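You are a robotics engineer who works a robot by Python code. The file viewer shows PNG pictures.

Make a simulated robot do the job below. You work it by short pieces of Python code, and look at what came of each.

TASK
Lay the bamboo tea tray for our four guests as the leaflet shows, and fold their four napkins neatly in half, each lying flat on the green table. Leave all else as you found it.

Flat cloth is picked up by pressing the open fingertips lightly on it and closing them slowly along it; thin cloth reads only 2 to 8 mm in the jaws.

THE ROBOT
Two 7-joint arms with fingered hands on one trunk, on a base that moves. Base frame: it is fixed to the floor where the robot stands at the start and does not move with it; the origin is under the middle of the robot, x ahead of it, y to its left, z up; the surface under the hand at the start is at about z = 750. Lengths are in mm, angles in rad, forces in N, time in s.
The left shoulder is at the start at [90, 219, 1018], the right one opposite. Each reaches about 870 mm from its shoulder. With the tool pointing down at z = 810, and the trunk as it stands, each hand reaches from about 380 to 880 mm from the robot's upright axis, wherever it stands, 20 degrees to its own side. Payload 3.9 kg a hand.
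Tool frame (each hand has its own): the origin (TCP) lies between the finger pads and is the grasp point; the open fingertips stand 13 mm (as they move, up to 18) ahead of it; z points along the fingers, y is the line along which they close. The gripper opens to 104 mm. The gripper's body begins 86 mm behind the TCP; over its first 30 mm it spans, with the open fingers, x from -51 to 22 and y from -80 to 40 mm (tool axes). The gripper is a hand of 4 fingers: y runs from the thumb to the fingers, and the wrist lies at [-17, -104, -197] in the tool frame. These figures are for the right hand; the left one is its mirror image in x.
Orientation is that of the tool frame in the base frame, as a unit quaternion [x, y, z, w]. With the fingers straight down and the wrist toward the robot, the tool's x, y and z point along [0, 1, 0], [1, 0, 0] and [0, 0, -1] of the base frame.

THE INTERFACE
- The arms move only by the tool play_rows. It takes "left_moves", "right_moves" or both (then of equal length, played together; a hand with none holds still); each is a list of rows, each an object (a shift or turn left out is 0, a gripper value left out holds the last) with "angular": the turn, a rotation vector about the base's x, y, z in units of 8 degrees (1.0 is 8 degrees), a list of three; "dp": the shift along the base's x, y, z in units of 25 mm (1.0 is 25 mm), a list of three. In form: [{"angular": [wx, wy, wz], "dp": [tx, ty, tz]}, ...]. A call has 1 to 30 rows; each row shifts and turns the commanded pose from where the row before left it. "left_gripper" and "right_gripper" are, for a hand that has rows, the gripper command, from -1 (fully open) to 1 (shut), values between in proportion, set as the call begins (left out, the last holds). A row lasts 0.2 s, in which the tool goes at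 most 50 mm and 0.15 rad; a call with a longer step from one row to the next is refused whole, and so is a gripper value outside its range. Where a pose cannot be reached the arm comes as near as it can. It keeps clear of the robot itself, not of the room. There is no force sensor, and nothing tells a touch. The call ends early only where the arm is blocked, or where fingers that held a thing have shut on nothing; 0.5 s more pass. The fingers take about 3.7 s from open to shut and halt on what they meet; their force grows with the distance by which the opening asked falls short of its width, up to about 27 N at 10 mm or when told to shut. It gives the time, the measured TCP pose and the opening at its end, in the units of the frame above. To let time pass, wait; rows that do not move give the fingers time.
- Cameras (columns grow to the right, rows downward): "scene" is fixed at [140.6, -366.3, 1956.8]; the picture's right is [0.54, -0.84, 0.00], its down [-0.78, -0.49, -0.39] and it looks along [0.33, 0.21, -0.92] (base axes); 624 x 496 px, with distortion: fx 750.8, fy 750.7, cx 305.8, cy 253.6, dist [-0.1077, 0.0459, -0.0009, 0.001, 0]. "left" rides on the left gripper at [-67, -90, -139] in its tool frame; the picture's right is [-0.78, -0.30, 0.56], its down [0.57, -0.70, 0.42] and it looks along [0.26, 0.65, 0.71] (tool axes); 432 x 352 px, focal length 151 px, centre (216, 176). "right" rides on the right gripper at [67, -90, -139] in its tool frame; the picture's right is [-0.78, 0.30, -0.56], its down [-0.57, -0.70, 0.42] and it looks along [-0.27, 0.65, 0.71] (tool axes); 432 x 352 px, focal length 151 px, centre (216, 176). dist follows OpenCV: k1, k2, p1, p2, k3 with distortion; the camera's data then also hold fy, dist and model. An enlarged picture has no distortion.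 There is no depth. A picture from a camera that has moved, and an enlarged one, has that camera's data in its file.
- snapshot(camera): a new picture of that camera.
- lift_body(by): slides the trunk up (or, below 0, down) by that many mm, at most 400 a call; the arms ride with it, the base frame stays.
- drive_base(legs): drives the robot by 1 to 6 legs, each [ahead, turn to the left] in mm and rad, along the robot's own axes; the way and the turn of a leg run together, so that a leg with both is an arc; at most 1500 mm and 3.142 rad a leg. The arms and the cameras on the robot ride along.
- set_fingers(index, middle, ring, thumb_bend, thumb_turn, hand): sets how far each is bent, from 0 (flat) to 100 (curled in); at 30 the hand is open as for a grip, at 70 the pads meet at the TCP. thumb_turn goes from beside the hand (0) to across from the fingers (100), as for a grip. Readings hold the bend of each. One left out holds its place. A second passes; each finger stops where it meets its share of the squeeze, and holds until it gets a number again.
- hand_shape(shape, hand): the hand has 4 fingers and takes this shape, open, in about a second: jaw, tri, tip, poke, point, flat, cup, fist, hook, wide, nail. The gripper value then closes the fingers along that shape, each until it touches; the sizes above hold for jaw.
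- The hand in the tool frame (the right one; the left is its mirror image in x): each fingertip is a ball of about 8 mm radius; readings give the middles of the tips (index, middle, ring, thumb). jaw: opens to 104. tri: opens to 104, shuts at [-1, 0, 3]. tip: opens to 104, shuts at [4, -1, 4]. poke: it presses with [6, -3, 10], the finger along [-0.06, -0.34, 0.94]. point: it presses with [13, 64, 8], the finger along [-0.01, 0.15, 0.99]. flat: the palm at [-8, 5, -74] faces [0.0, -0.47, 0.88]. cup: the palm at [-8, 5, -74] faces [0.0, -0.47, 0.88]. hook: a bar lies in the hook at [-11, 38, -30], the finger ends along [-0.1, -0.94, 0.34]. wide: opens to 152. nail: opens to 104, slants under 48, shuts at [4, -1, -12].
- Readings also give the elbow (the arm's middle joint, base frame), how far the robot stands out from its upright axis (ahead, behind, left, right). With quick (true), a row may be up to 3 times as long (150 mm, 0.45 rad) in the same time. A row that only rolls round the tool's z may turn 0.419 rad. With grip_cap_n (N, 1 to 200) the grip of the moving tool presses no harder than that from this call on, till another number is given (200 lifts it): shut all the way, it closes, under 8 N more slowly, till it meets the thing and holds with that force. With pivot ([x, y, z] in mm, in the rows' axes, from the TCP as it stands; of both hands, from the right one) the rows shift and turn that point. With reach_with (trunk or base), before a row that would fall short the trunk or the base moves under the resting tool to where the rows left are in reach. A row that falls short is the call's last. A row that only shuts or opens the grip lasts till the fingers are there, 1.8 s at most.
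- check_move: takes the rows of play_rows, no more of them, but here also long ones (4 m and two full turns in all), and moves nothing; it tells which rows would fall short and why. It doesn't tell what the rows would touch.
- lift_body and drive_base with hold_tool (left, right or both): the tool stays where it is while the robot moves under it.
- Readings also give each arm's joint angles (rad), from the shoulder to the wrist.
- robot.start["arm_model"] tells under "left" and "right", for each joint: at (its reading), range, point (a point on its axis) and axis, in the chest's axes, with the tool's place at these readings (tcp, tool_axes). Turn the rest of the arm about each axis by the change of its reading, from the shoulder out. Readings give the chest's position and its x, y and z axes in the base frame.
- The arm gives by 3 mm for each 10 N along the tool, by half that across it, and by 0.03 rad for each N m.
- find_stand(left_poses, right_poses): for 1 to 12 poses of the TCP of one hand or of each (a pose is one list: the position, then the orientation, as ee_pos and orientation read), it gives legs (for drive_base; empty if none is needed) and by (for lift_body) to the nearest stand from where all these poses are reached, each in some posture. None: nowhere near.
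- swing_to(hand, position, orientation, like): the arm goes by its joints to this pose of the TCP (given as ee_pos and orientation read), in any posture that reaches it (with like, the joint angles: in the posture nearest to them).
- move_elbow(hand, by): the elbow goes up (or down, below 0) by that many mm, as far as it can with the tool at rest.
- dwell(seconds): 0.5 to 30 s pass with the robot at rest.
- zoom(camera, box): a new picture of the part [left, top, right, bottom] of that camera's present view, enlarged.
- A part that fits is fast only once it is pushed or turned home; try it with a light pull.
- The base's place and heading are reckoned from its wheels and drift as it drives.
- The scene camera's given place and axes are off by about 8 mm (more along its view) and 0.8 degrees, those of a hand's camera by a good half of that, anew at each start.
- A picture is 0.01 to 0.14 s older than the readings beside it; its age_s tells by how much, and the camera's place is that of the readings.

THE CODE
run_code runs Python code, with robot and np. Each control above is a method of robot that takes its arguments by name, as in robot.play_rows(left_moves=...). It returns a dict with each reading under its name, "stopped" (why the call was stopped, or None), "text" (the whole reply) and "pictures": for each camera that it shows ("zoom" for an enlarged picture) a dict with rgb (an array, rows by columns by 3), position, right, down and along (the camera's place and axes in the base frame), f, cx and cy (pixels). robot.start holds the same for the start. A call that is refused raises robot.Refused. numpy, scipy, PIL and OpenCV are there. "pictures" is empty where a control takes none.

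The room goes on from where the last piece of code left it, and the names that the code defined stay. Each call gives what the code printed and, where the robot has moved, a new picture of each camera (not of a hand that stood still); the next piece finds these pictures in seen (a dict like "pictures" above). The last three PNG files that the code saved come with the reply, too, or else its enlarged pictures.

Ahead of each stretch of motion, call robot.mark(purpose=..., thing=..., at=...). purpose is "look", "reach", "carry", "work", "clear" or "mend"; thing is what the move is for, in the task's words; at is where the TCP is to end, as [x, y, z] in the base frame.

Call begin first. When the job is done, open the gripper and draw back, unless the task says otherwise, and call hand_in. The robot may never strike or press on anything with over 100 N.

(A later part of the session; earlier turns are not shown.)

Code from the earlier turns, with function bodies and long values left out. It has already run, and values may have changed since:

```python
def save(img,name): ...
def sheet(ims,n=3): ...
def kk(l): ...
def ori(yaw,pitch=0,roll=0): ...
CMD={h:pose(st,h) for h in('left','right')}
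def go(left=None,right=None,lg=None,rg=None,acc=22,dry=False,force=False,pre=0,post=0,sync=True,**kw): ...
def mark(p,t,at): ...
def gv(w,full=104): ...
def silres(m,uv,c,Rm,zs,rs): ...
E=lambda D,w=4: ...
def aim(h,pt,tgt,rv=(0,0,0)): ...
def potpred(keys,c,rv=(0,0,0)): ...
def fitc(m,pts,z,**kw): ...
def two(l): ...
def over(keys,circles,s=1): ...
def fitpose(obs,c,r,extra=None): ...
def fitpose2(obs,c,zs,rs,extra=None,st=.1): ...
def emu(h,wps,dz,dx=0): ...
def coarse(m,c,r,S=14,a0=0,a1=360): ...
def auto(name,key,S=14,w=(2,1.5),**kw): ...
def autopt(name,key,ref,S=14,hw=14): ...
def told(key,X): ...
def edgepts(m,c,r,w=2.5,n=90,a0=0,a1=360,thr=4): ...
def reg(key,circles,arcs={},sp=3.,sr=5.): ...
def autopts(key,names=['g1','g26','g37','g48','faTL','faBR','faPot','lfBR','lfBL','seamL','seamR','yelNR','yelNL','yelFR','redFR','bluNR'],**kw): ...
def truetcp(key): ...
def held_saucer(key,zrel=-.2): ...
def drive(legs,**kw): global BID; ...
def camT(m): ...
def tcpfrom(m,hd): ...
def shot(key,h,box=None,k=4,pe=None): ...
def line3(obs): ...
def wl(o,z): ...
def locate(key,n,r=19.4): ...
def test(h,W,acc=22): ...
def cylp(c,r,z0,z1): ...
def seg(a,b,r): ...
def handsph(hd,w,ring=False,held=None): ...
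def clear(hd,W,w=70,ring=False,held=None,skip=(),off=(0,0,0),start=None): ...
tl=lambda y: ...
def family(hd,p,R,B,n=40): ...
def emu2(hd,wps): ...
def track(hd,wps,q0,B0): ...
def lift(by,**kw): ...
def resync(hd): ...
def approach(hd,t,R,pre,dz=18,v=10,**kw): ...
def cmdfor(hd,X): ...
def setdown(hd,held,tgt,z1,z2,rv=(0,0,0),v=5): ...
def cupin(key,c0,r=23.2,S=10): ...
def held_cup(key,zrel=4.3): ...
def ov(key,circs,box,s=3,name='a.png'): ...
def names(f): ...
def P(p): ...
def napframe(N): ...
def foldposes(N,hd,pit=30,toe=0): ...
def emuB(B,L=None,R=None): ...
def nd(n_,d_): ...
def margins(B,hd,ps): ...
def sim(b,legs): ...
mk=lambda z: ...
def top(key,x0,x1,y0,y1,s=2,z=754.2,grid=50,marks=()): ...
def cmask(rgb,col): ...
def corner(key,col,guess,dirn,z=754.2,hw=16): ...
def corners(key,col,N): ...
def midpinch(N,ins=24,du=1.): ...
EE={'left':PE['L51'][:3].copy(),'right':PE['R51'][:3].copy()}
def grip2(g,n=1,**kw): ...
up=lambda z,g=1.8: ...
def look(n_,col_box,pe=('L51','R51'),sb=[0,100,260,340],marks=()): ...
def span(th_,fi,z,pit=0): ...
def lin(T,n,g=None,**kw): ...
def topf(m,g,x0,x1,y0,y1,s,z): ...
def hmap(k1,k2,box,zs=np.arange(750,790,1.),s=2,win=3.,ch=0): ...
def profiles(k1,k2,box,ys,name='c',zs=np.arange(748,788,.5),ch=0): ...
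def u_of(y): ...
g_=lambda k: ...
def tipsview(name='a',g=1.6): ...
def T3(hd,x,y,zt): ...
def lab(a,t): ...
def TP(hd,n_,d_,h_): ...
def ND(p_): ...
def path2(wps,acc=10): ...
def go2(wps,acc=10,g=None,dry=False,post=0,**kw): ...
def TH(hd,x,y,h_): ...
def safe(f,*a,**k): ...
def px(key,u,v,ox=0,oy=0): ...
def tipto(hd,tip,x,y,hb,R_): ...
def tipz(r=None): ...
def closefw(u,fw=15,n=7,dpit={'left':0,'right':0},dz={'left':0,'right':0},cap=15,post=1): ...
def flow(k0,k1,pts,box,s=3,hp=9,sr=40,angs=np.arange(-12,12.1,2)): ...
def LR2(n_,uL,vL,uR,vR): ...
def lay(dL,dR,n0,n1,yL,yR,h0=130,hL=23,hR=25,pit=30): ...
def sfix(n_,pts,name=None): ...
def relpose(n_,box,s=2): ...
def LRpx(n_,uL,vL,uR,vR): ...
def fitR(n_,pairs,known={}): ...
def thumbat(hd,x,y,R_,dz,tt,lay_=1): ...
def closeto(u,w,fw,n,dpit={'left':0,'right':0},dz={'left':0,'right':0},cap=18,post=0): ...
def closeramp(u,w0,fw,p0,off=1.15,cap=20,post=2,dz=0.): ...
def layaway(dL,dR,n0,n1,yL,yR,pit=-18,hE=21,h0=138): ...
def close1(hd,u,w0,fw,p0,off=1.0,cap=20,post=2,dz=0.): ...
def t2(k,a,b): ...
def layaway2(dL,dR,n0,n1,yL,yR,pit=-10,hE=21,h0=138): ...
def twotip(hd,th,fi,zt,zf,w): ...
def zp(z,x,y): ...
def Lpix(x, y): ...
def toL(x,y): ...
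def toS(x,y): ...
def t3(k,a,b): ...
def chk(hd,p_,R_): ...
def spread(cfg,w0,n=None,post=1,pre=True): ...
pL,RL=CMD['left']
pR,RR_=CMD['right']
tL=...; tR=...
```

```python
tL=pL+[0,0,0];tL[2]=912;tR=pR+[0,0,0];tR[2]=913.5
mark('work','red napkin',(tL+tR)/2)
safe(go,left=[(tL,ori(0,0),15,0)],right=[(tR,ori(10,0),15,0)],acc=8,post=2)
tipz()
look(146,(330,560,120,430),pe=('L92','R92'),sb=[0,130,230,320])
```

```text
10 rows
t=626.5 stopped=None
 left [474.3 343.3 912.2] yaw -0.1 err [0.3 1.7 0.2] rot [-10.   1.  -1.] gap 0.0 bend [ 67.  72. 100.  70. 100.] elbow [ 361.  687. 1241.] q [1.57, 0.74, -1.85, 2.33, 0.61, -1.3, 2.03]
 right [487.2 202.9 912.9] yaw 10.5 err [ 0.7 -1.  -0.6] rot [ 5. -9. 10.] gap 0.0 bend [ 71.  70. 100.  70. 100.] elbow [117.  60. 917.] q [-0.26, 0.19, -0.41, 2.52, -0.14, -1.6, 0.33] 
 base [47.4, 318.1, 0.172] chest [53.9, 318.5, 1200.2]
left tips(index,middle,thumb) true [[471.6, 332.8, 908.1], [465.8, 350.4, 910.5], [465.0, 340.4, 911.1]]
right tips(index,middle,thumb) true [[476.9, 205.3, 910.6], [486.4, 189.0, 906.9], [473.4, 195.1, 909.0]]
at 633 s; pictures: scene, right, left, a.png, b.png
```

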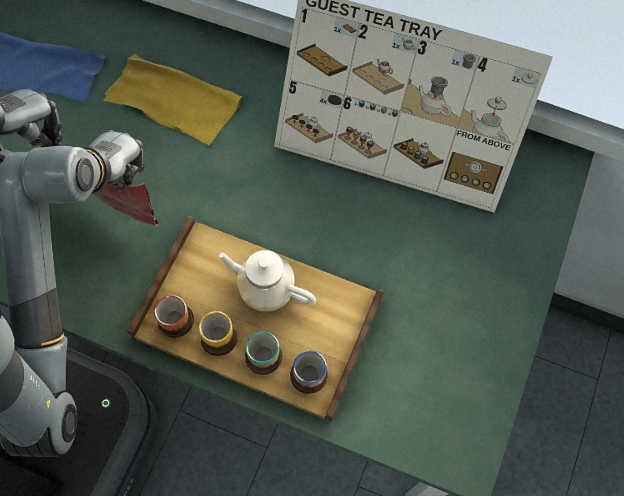

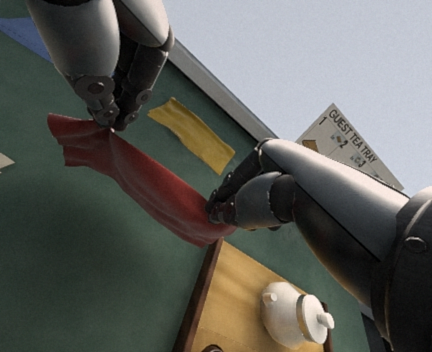

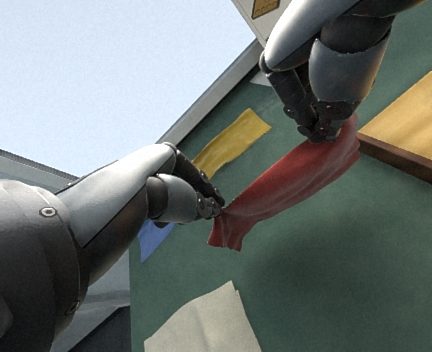

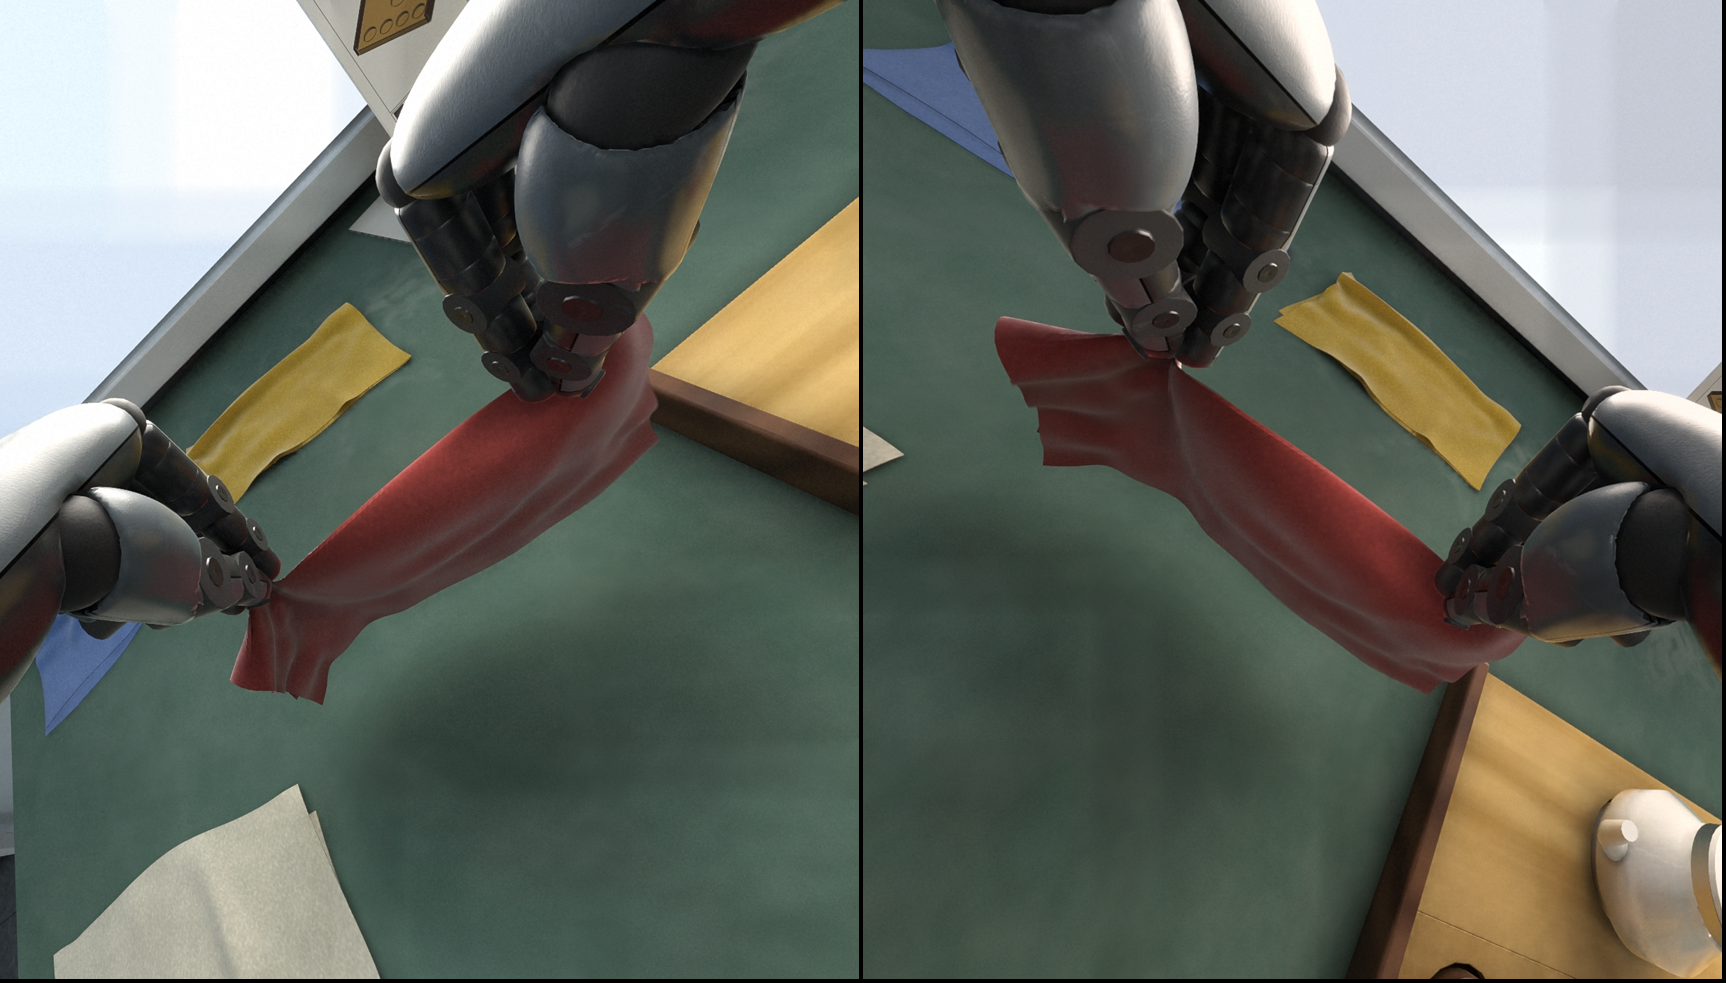

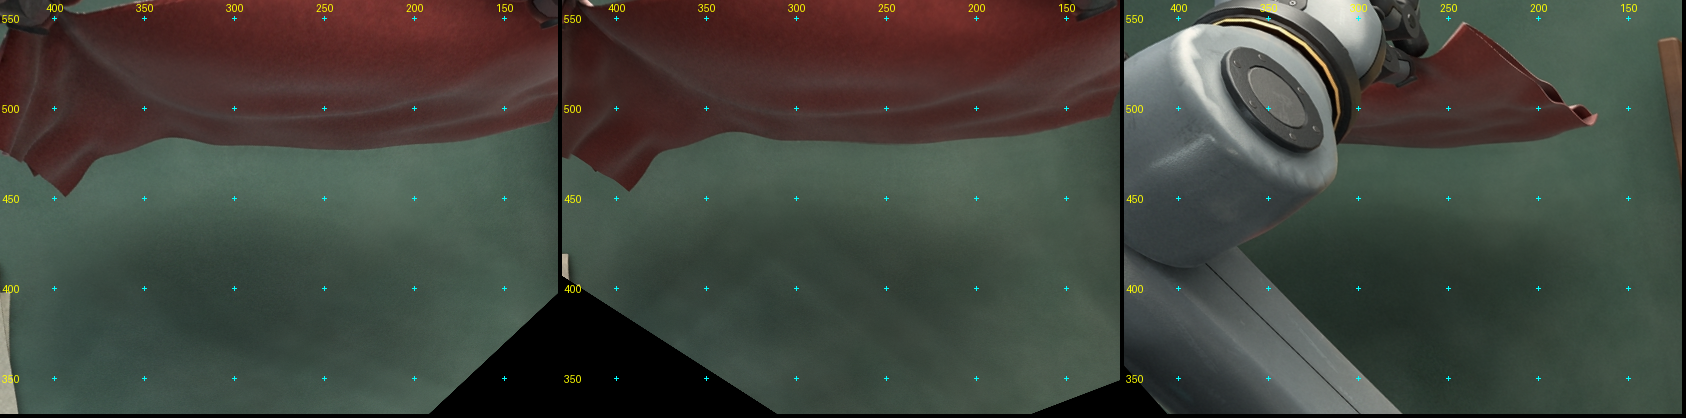

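```python
z1=P(robot.zoom(camera='scene',box=[90,170,180,240]))
z2=P(robot.zoom(camera='right',box=[35,100,135,180]))
z3=P(robot.zoom(camera='left',box=[190,190,280,262]))
z4=P(robot.zoom(camera='left',box=[300,100,390,190]))
save(sheet([up(z,1.7) for z in (z1,z2,z3,z4)],2),'a')
print(t3(146,(322,704),(1044,464)),t3(146,(232,683),(996,345)),t3(146,(656,438),(1428,692)),t3(146,(298,697),(1040,432)))
```

```text
(array([454.6, 396. , 748.6]), [1.5, 1.5]) (array([458.3, 402.8, 844.2]), [3.3, 3.3]) (array([479. , 146.2, 799.9]), [1.3, 1.3]) (array([461.2, 403.9, 766.5]), [1.2, 1.2])
at 633 s; pictures: a.png
```

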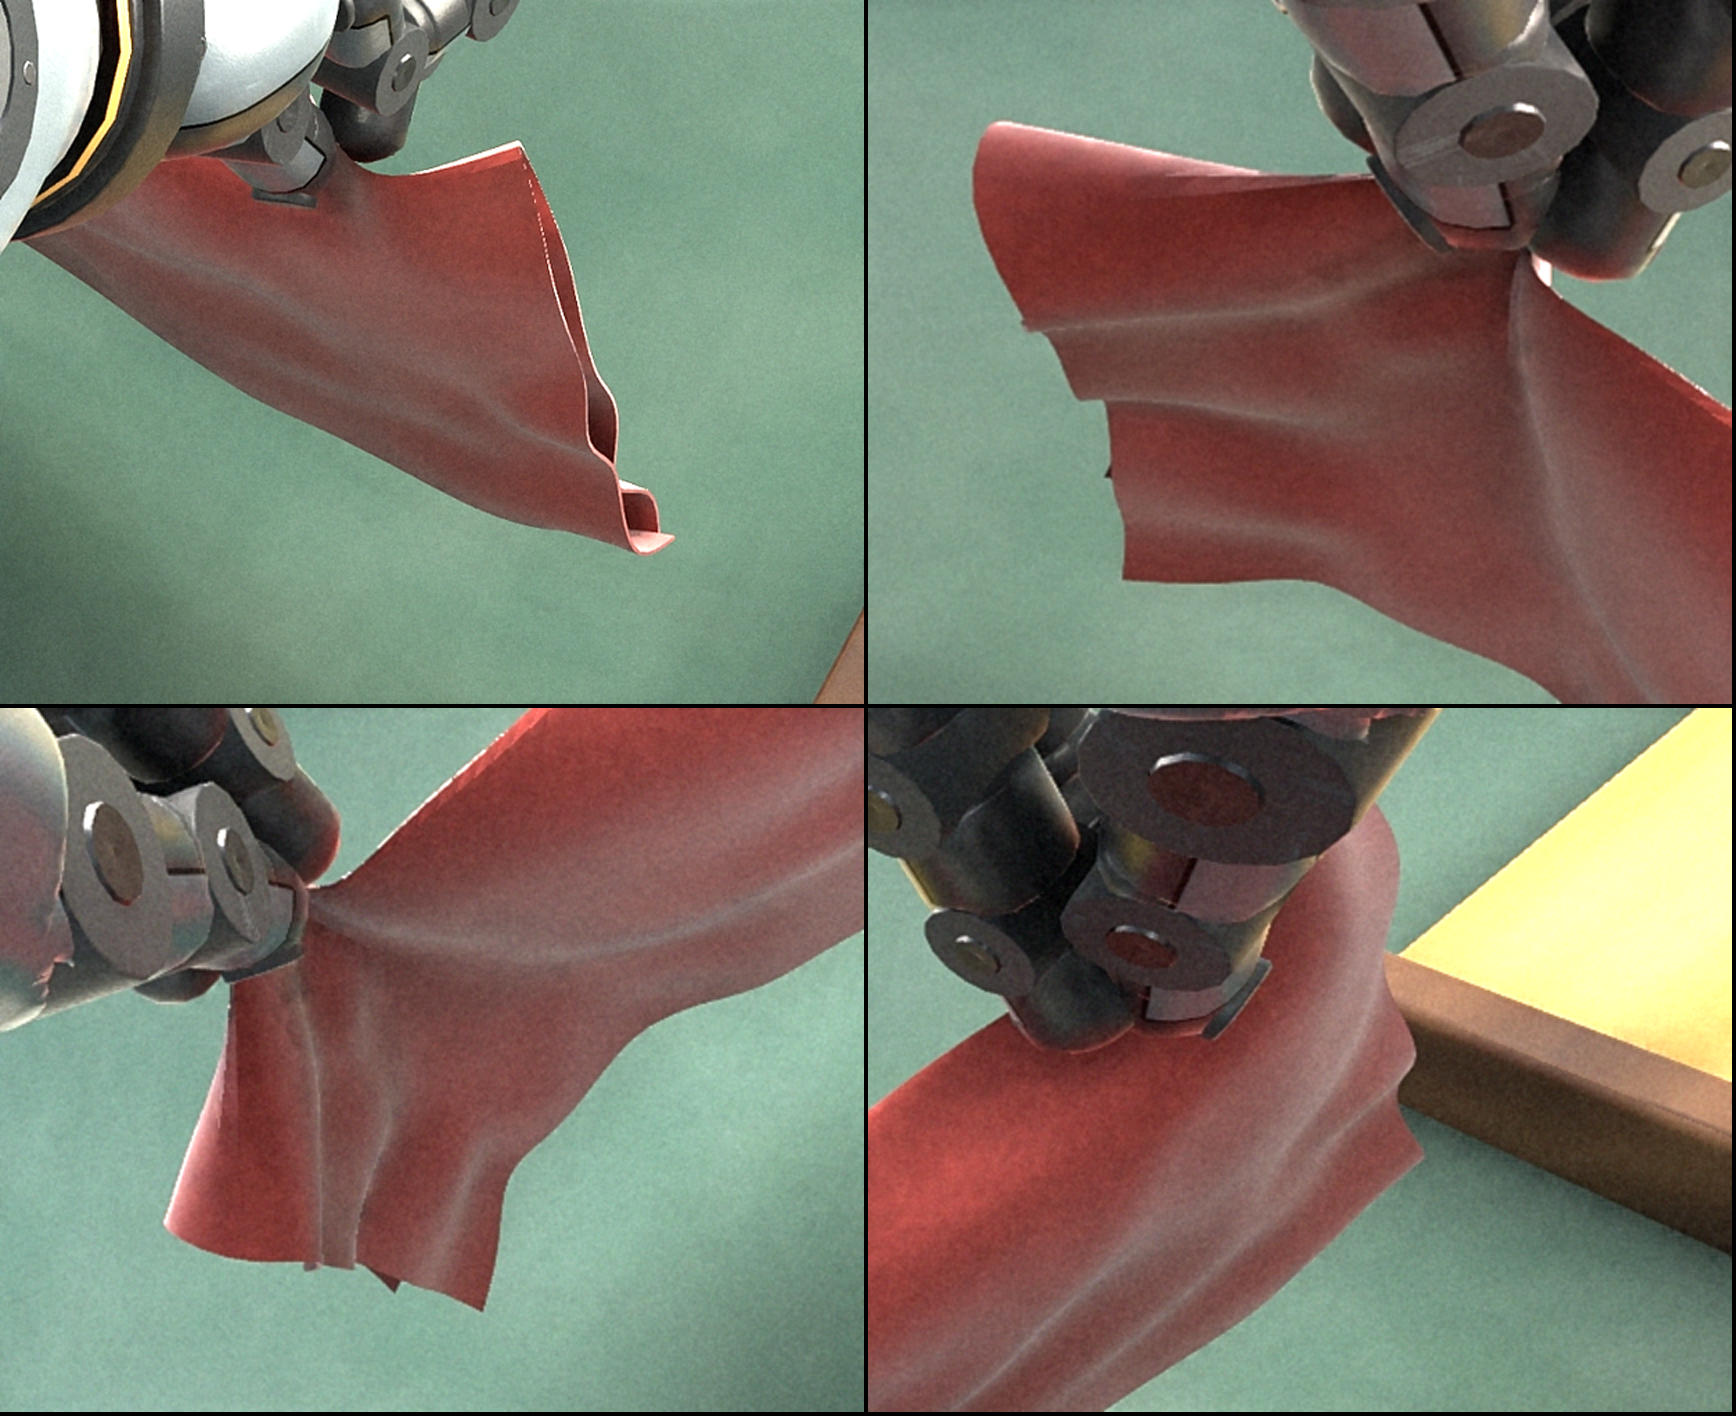

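```python
pL,RL=CMD['left'];pR,RR_=CMD['right'];un=u_of(9.7)
def wp(s,h,pit,yl,yr,sp,bl):
    a=pL+un*s;a[2]=754.2+h-EE['left'][2];b=pR+un*s;b[2]=754.2+h-EE['right'][2]
    return (a,ori(yl,pit),b,ori(yr,pit),sp,bl)
WP=[wp(18,141,-2,0,10,12,10),wp(75,110,-5,1,9.5,14,12),wp(128,58,-8,2,8.5,12,12),wp(160,21,-10,3,7.5,9,0)]
go2(WP,dry=True);print(WP[-1][0],WP[-1][2])
```

```text
19 rows; hand distance 138.6..138.6 
[631.7 368.5 773.5] [644.2 230.9 774.7]
at 633 s; pictures: scene
```

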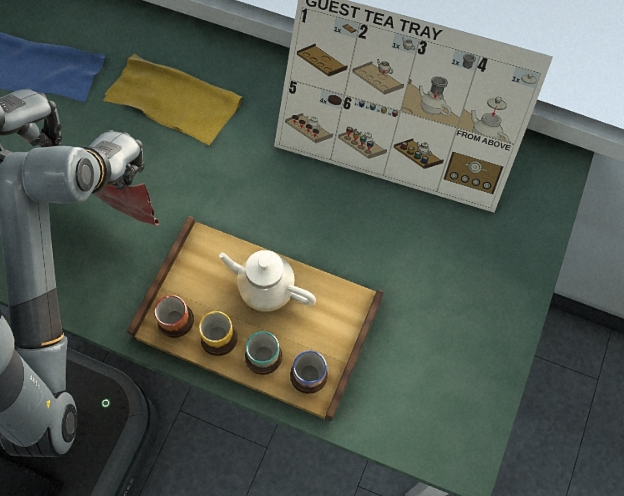

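```python
mark('carry','red napkin',(WP[-1][0]+WP[-1][2])/2)
safe(go2,WP,post=1)
tipz()
look(147,(450,690,140,460),pe=('L92','R92'),sb=[0,60,230,260])
```

```text
20 rows; hand distance 138.6..138.6 
t=637.7 stopped=None
 left [632.3 371.1 773. ] yaw 1.7 err [ 0.6  2.6 -0.5] rot [-34.  -5. -17.] gap 0.0 bend [ 67.  72. 100.  70. 100.] elbow [ 378.  634. 1162.] q [1.38, 0.47, -1.88, 1.5, 0.86, -0.82, 1.63]
 right [645.6 229.1 774.4] yaw 8.5 err [ 1.4 -1.8 -0.3] rot [31.  5. 13.] gap 0.0 bend [ 71.  70. 100.  70. 100.] elbow [262.  68. 931.] q [0.21, 0.25, -0.33, 1.68, 0.14, -1.34, 0.45] 
 base [47.4, 318.1, 0.172] chest [53.7, 318.6, 1200.5]
left tips(index,middle,thumb) true [[628.7, 360.7, 768.0], [622.8, 378.1, 770.9], [622.5, 368.1, 771.9]]
right tips(index,middle,thumb) true [[635.0, 231.5, 772.4], [643.1, 214.9, 767.0], [630.9, 221.5, 771.5]]
at 640 s; pictures: scene, right, left, a.png, b.png
```

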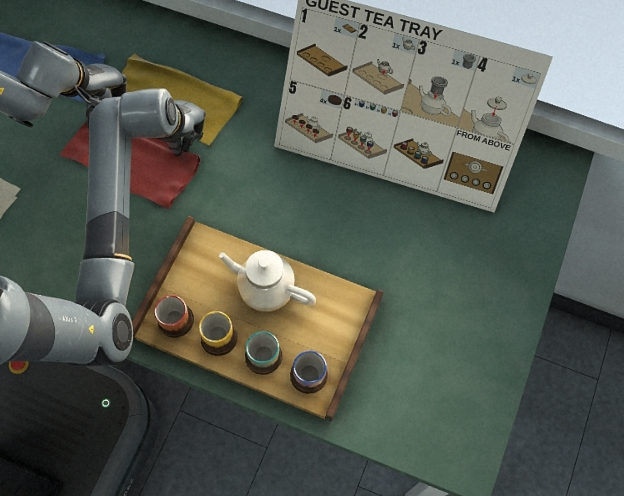

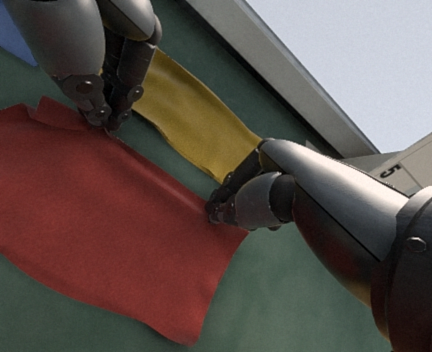

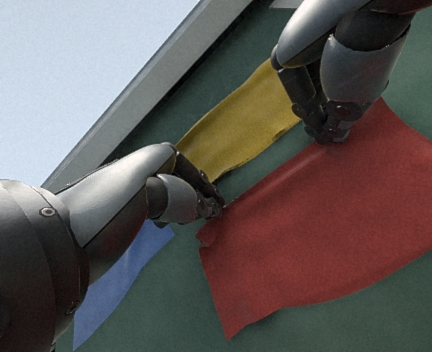

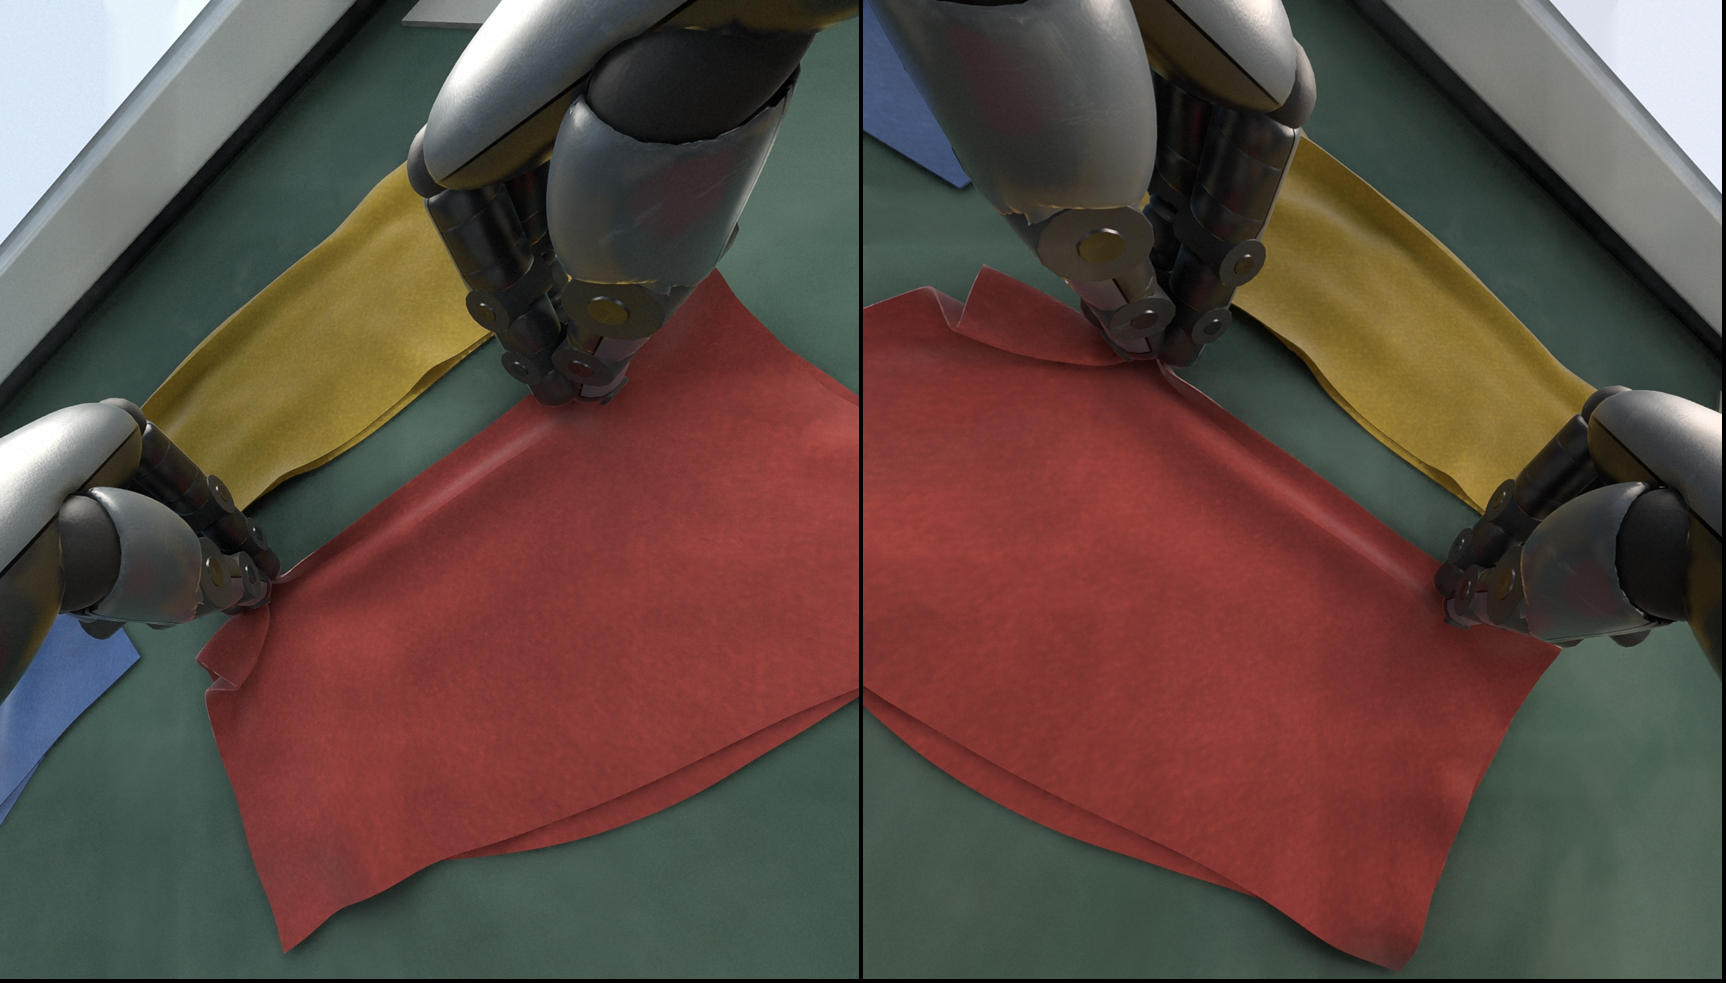

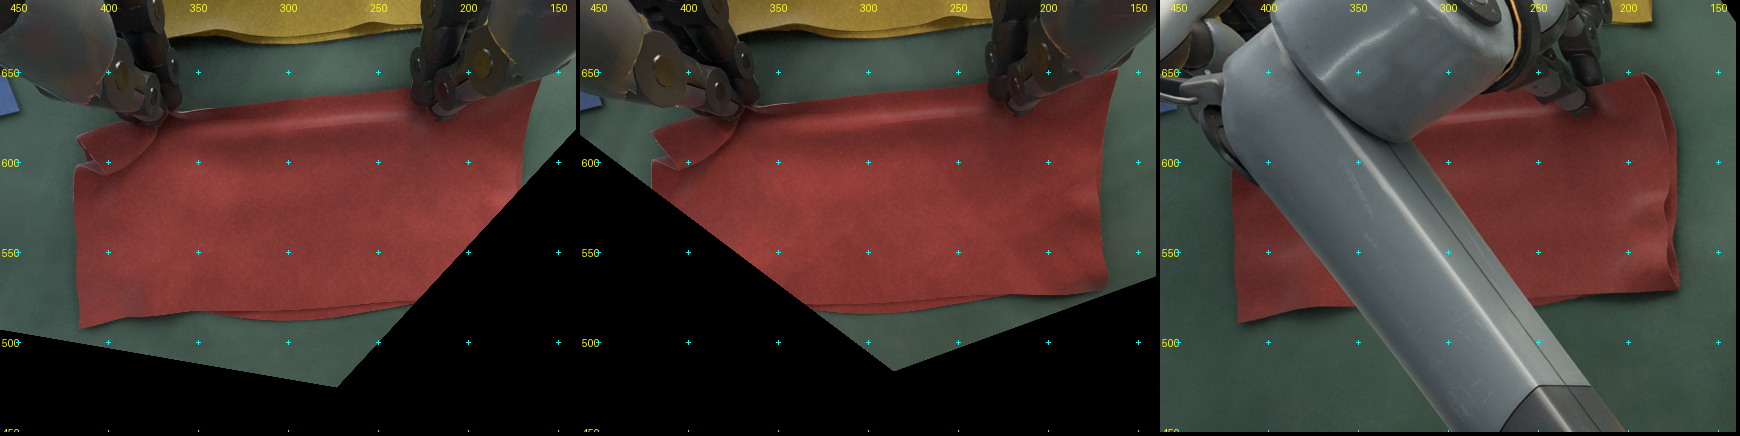

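```python
z1=P(robot.zoom(camera='scene',box=[150,150,215,215]))
z2=P(robot.zoom(camera='right',box=[140,280,230,352]))
z3=P(robot.zoom(camera='left',box=[185,195,265,262]))
z4=P(robot.zoom(camera='right',box=[0,70,110,160]))
save(sheet([up(z,1.6) for z in (z1,z2,z3,z4)],2),'a')
z1=P(robot.zoom(camera='left',box=[205,280,295,352]))
z2=P(robot.zoom(camera='scene',box=[50,110,115,175]))
save(sheet([up(z,1.6) for z in (z1,z2)],2),'b')
```

```text
at 640 s; pictures: a.png, b.png
```

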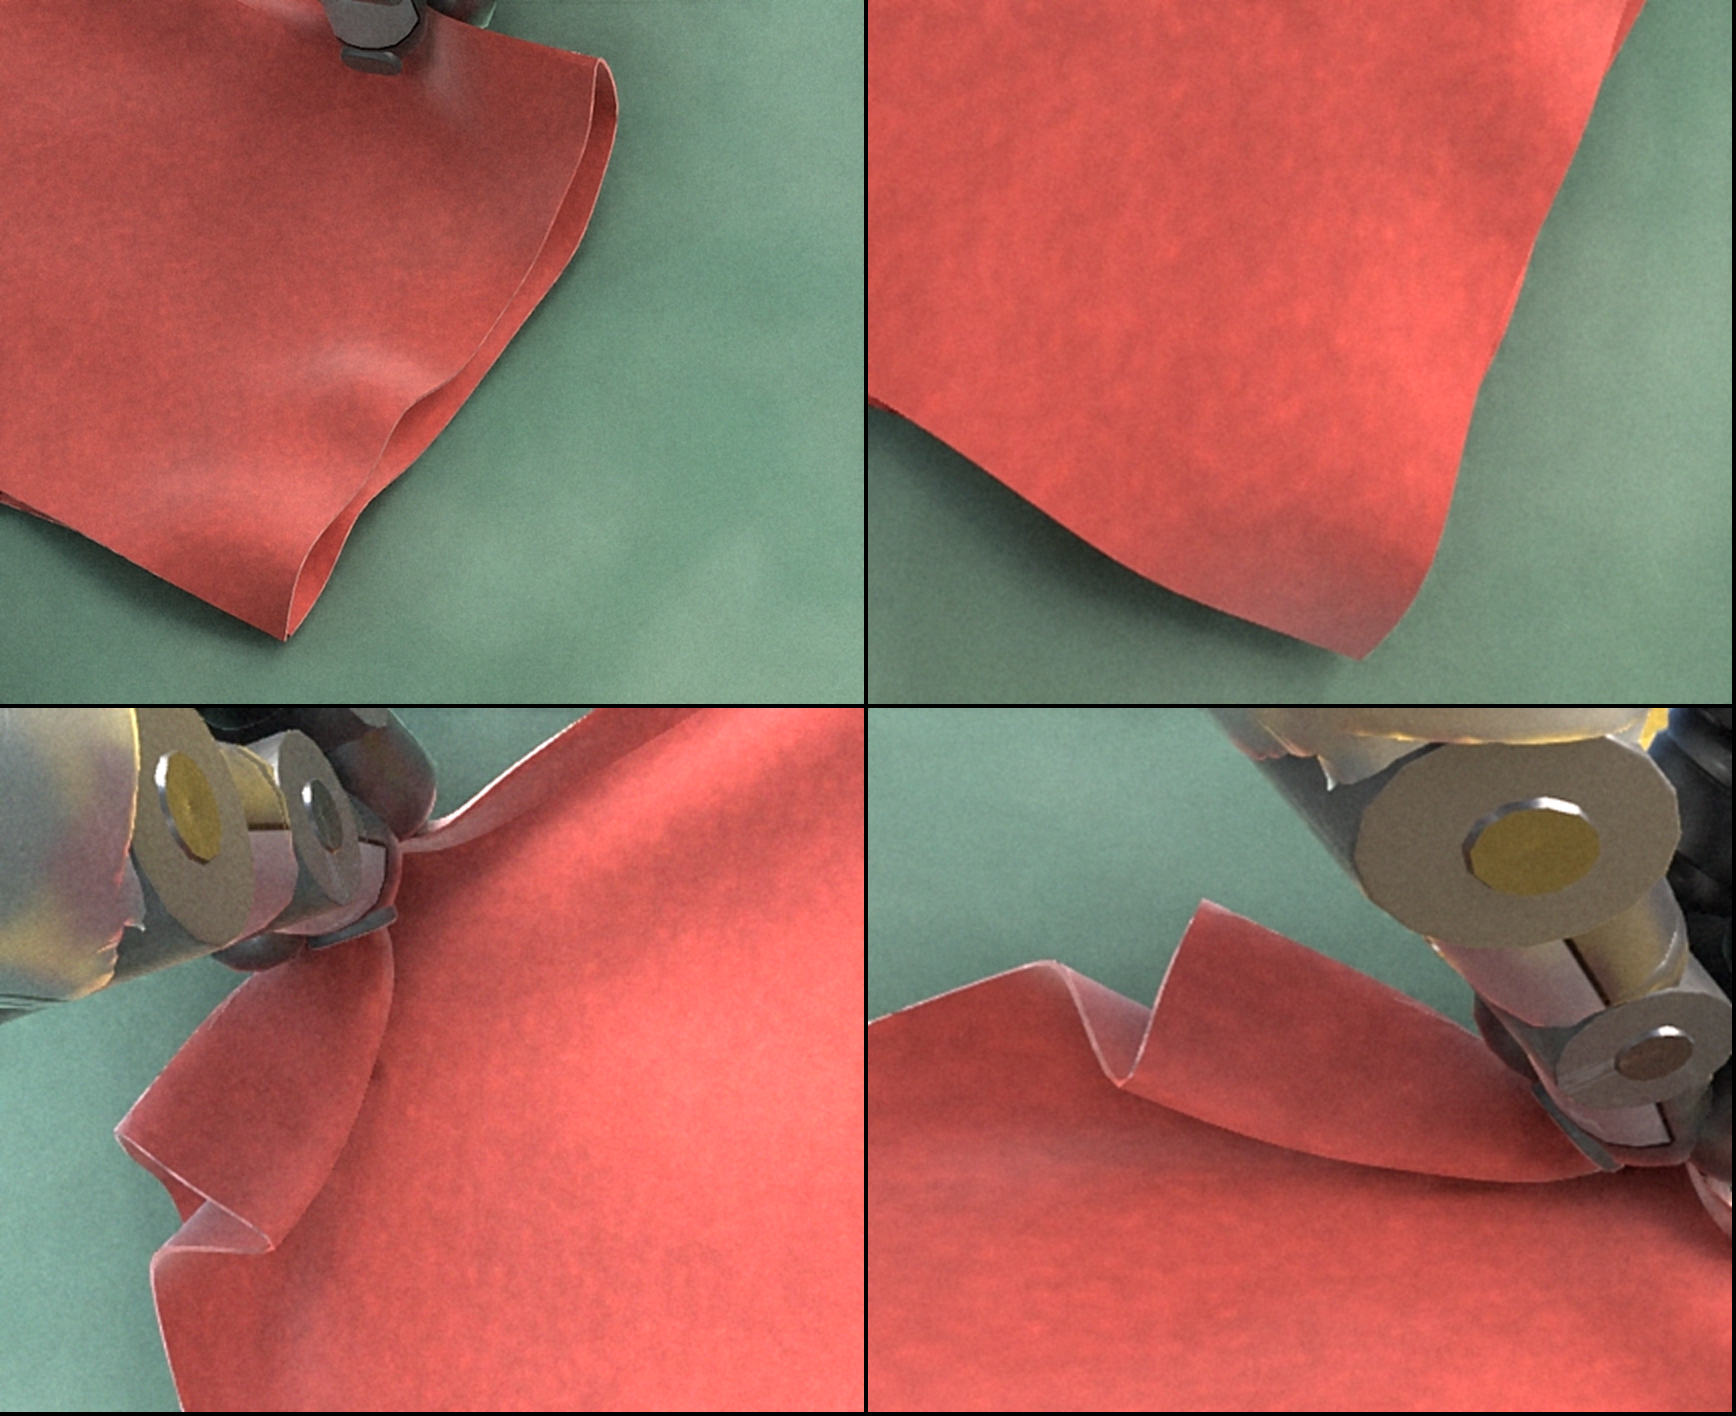

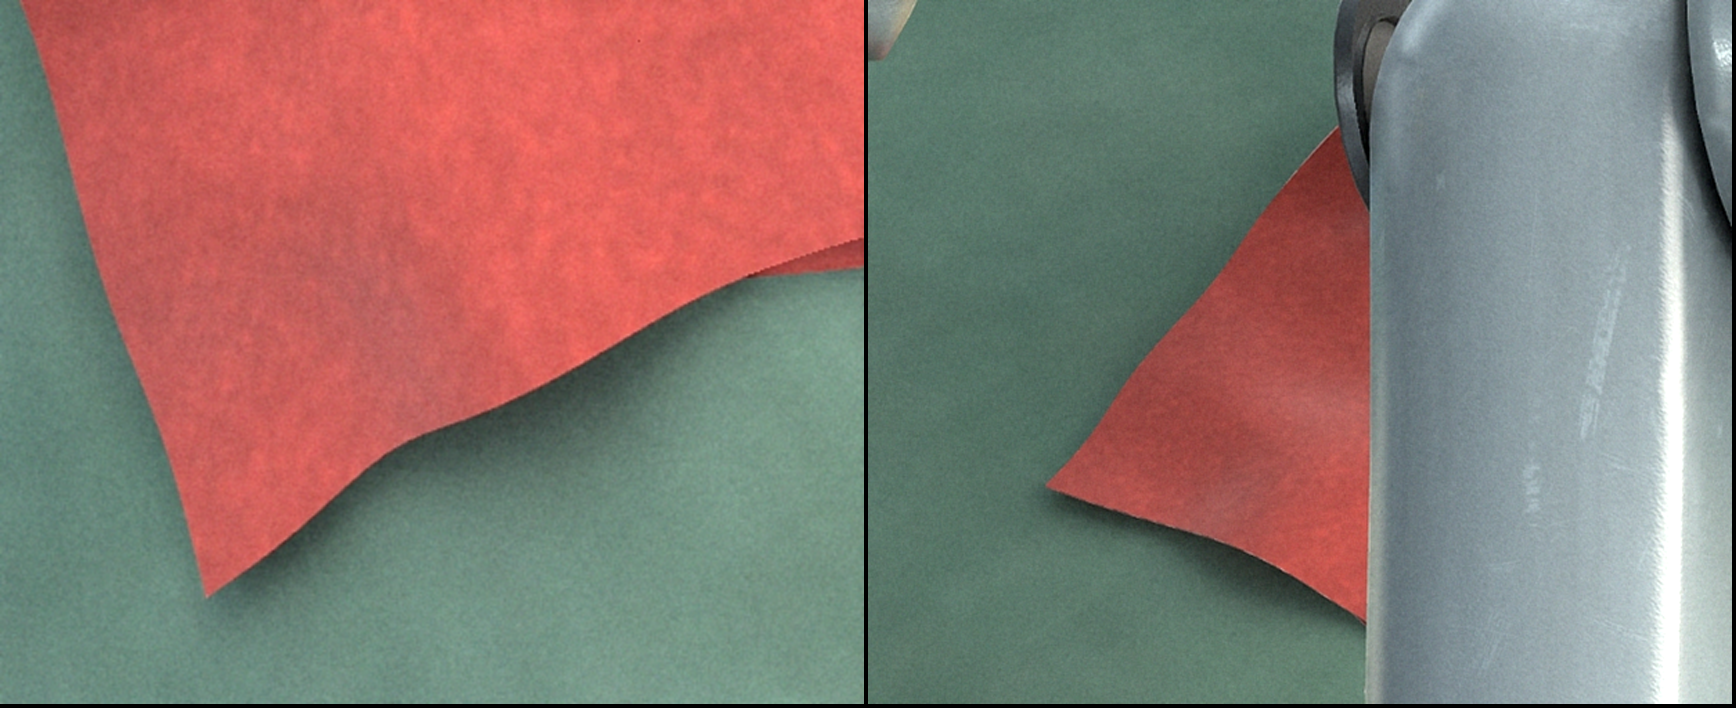

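```python
pL,RL=CMD['left'];pR,RR_=CMD['right']
mark('clear','red napkin',(pL+pR)/2+[0,0,45])
safe(go,left=[(pL+[3,0,1],RL,2,1),(pL+[0,6,45],ori(2,-4),10,0)],right=[(pR+[3,0,1],RR_,2,1),(pR+[0,-6,45],ori(8,-4),10,0)],lg=gv(20),rg=gv(20),pre=3,post=1)
tipz()
look(148,(450,690,140,460),pe=('L92','R92'),sb=[0,60,230,260])
```

```text
11 rows
t=643.6 stopped=None
 left [632.2 375.7 817.5] yaw 2.0 err [ 0.5  1.2 -1. ] rot [-0. -3.  0.] gap 20.6 bend [ 62.  63.  95.  62. 100.] elbow [ 376.  651. 1188.] q [1.45, 0.55, -1.88, 1.66, 0.73, -0.92, 1.74]
 right [645.3 224.  819.3] yaw 8.4 err [ 1.1 -0.9 -0.4] rot [-1.  1.  8.] gap 21.9 bend [ 62.  62.  95.  61. 100.] elbow [252.  60. 929.] q [0.17, 0.27, -0.33, 1.83, 0.07, -1.37, 0.46] 
 base [47.4, 318.1, 0.172] chest [54.1, 318.5, 1200.4]
left tips(index,middle,thumb) true [[641.4, 364.9, 814.6], [639.8, 384.8, 814.7], [602.8, 371.4, 817.2]]
right tips(index,middle,thumb) true [[652.7, 230.9, 814.5], [655.8, 212.2, 814.7], [618.2, 218.2, 818.1]]
at 644 s; pictures: scene, right, left, a.png, b.png
```

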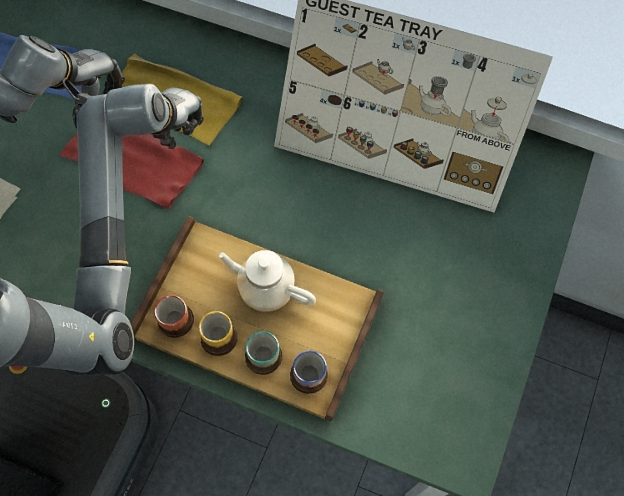

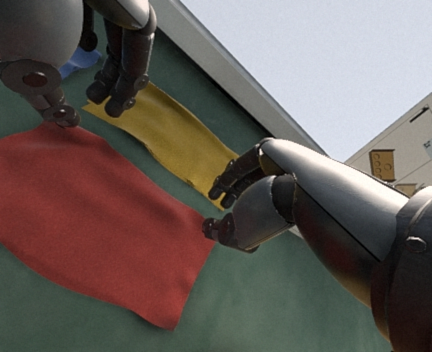

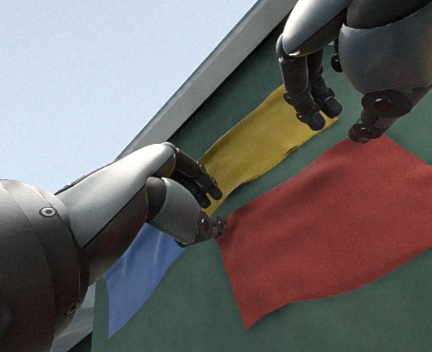

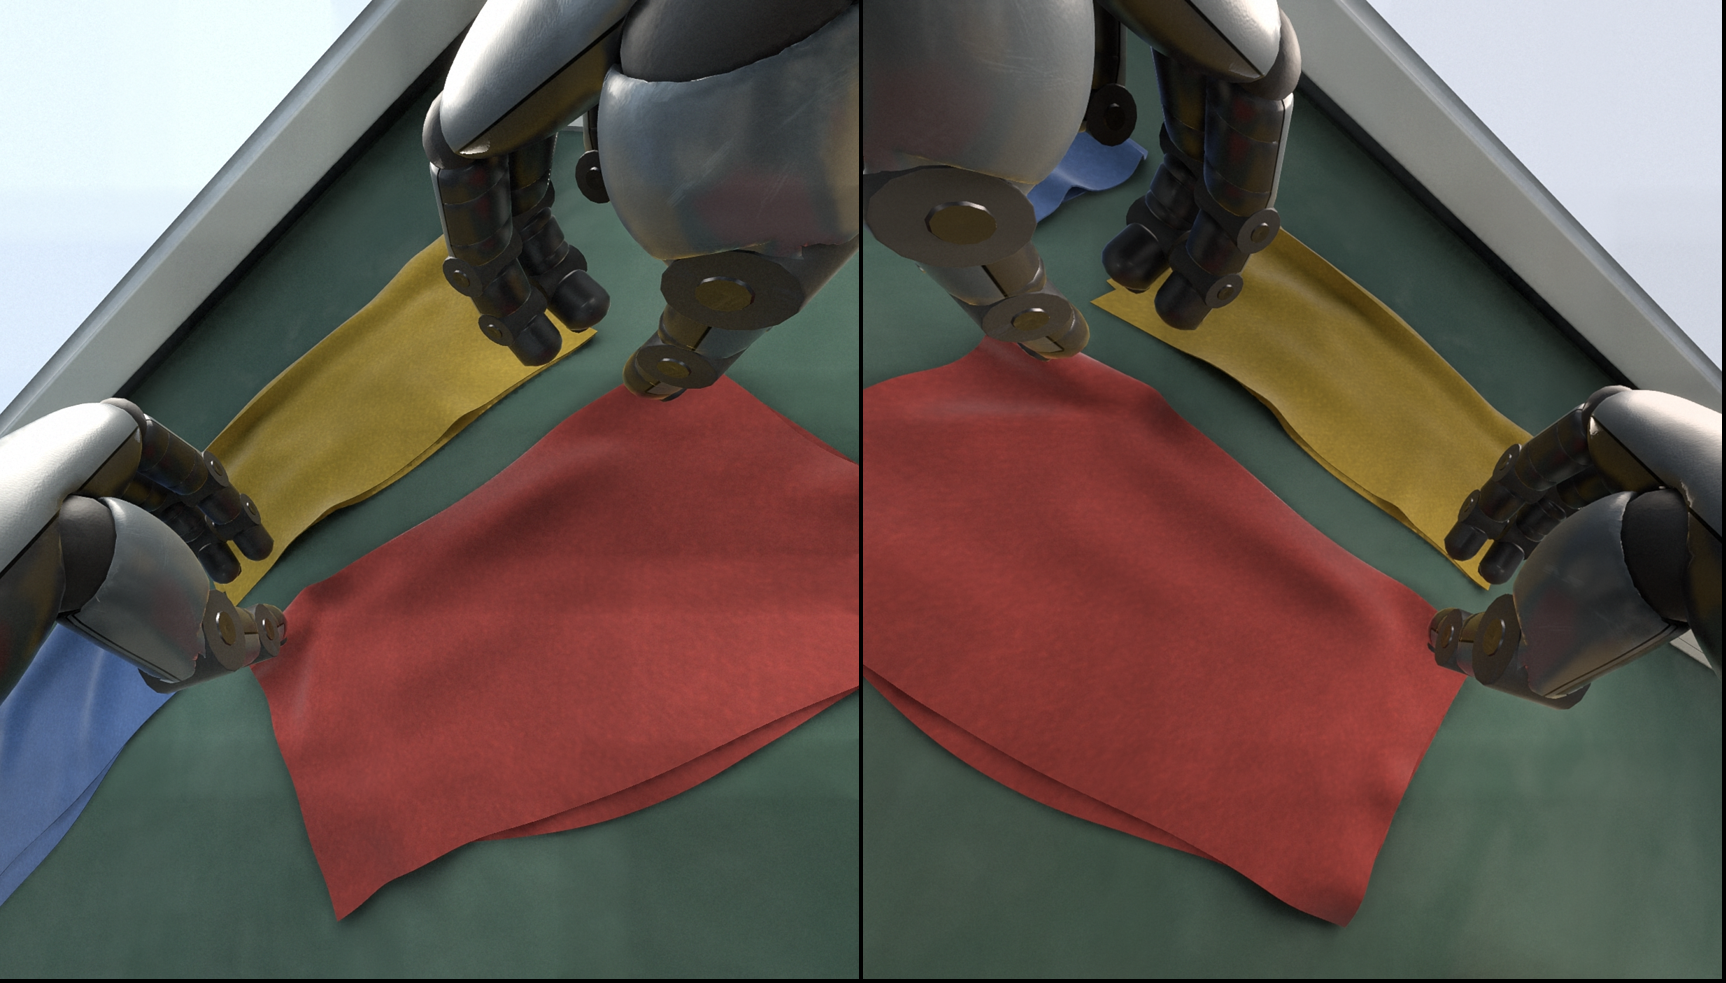

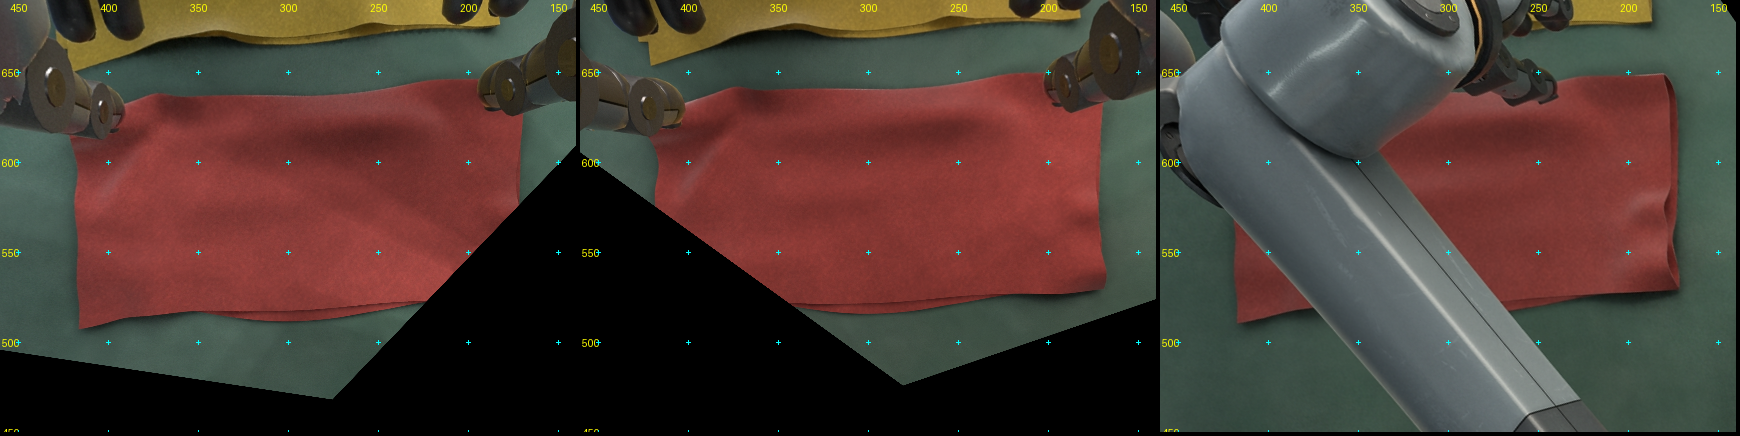

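```python
z1=P(robot.zoom(camera='left',box=[195,195,275,260]))
z2=P(robot.zoom(camera='right',box=[10,100,120,190]))
z3=P(robot.zoom(camera='scene',box=[150,135,220,210]))
z4=P(robot.zoom(camera='left',box=[225,280,305,345]))
save(sheet([up(z,1.6) for z in (z1,z2,z3,z4)],2),'a')
save(sheet([top(k_+'148',560,660,330,440,4,z=z_,grid=10) for k_ in 'LR' for z_ in (756,764,772,780)],4),'b')
print(t3(148,(305,588),(1152,386)), t3(148,(252,668),(985,338)))
```

```text
(array([634.3, 368.3, 768.4]), [1.8, 1.8]) (array([611.4, 416.7, 760.5]), [0.1, 0.1])
at 644 s; pictures: a.png, b.png
```

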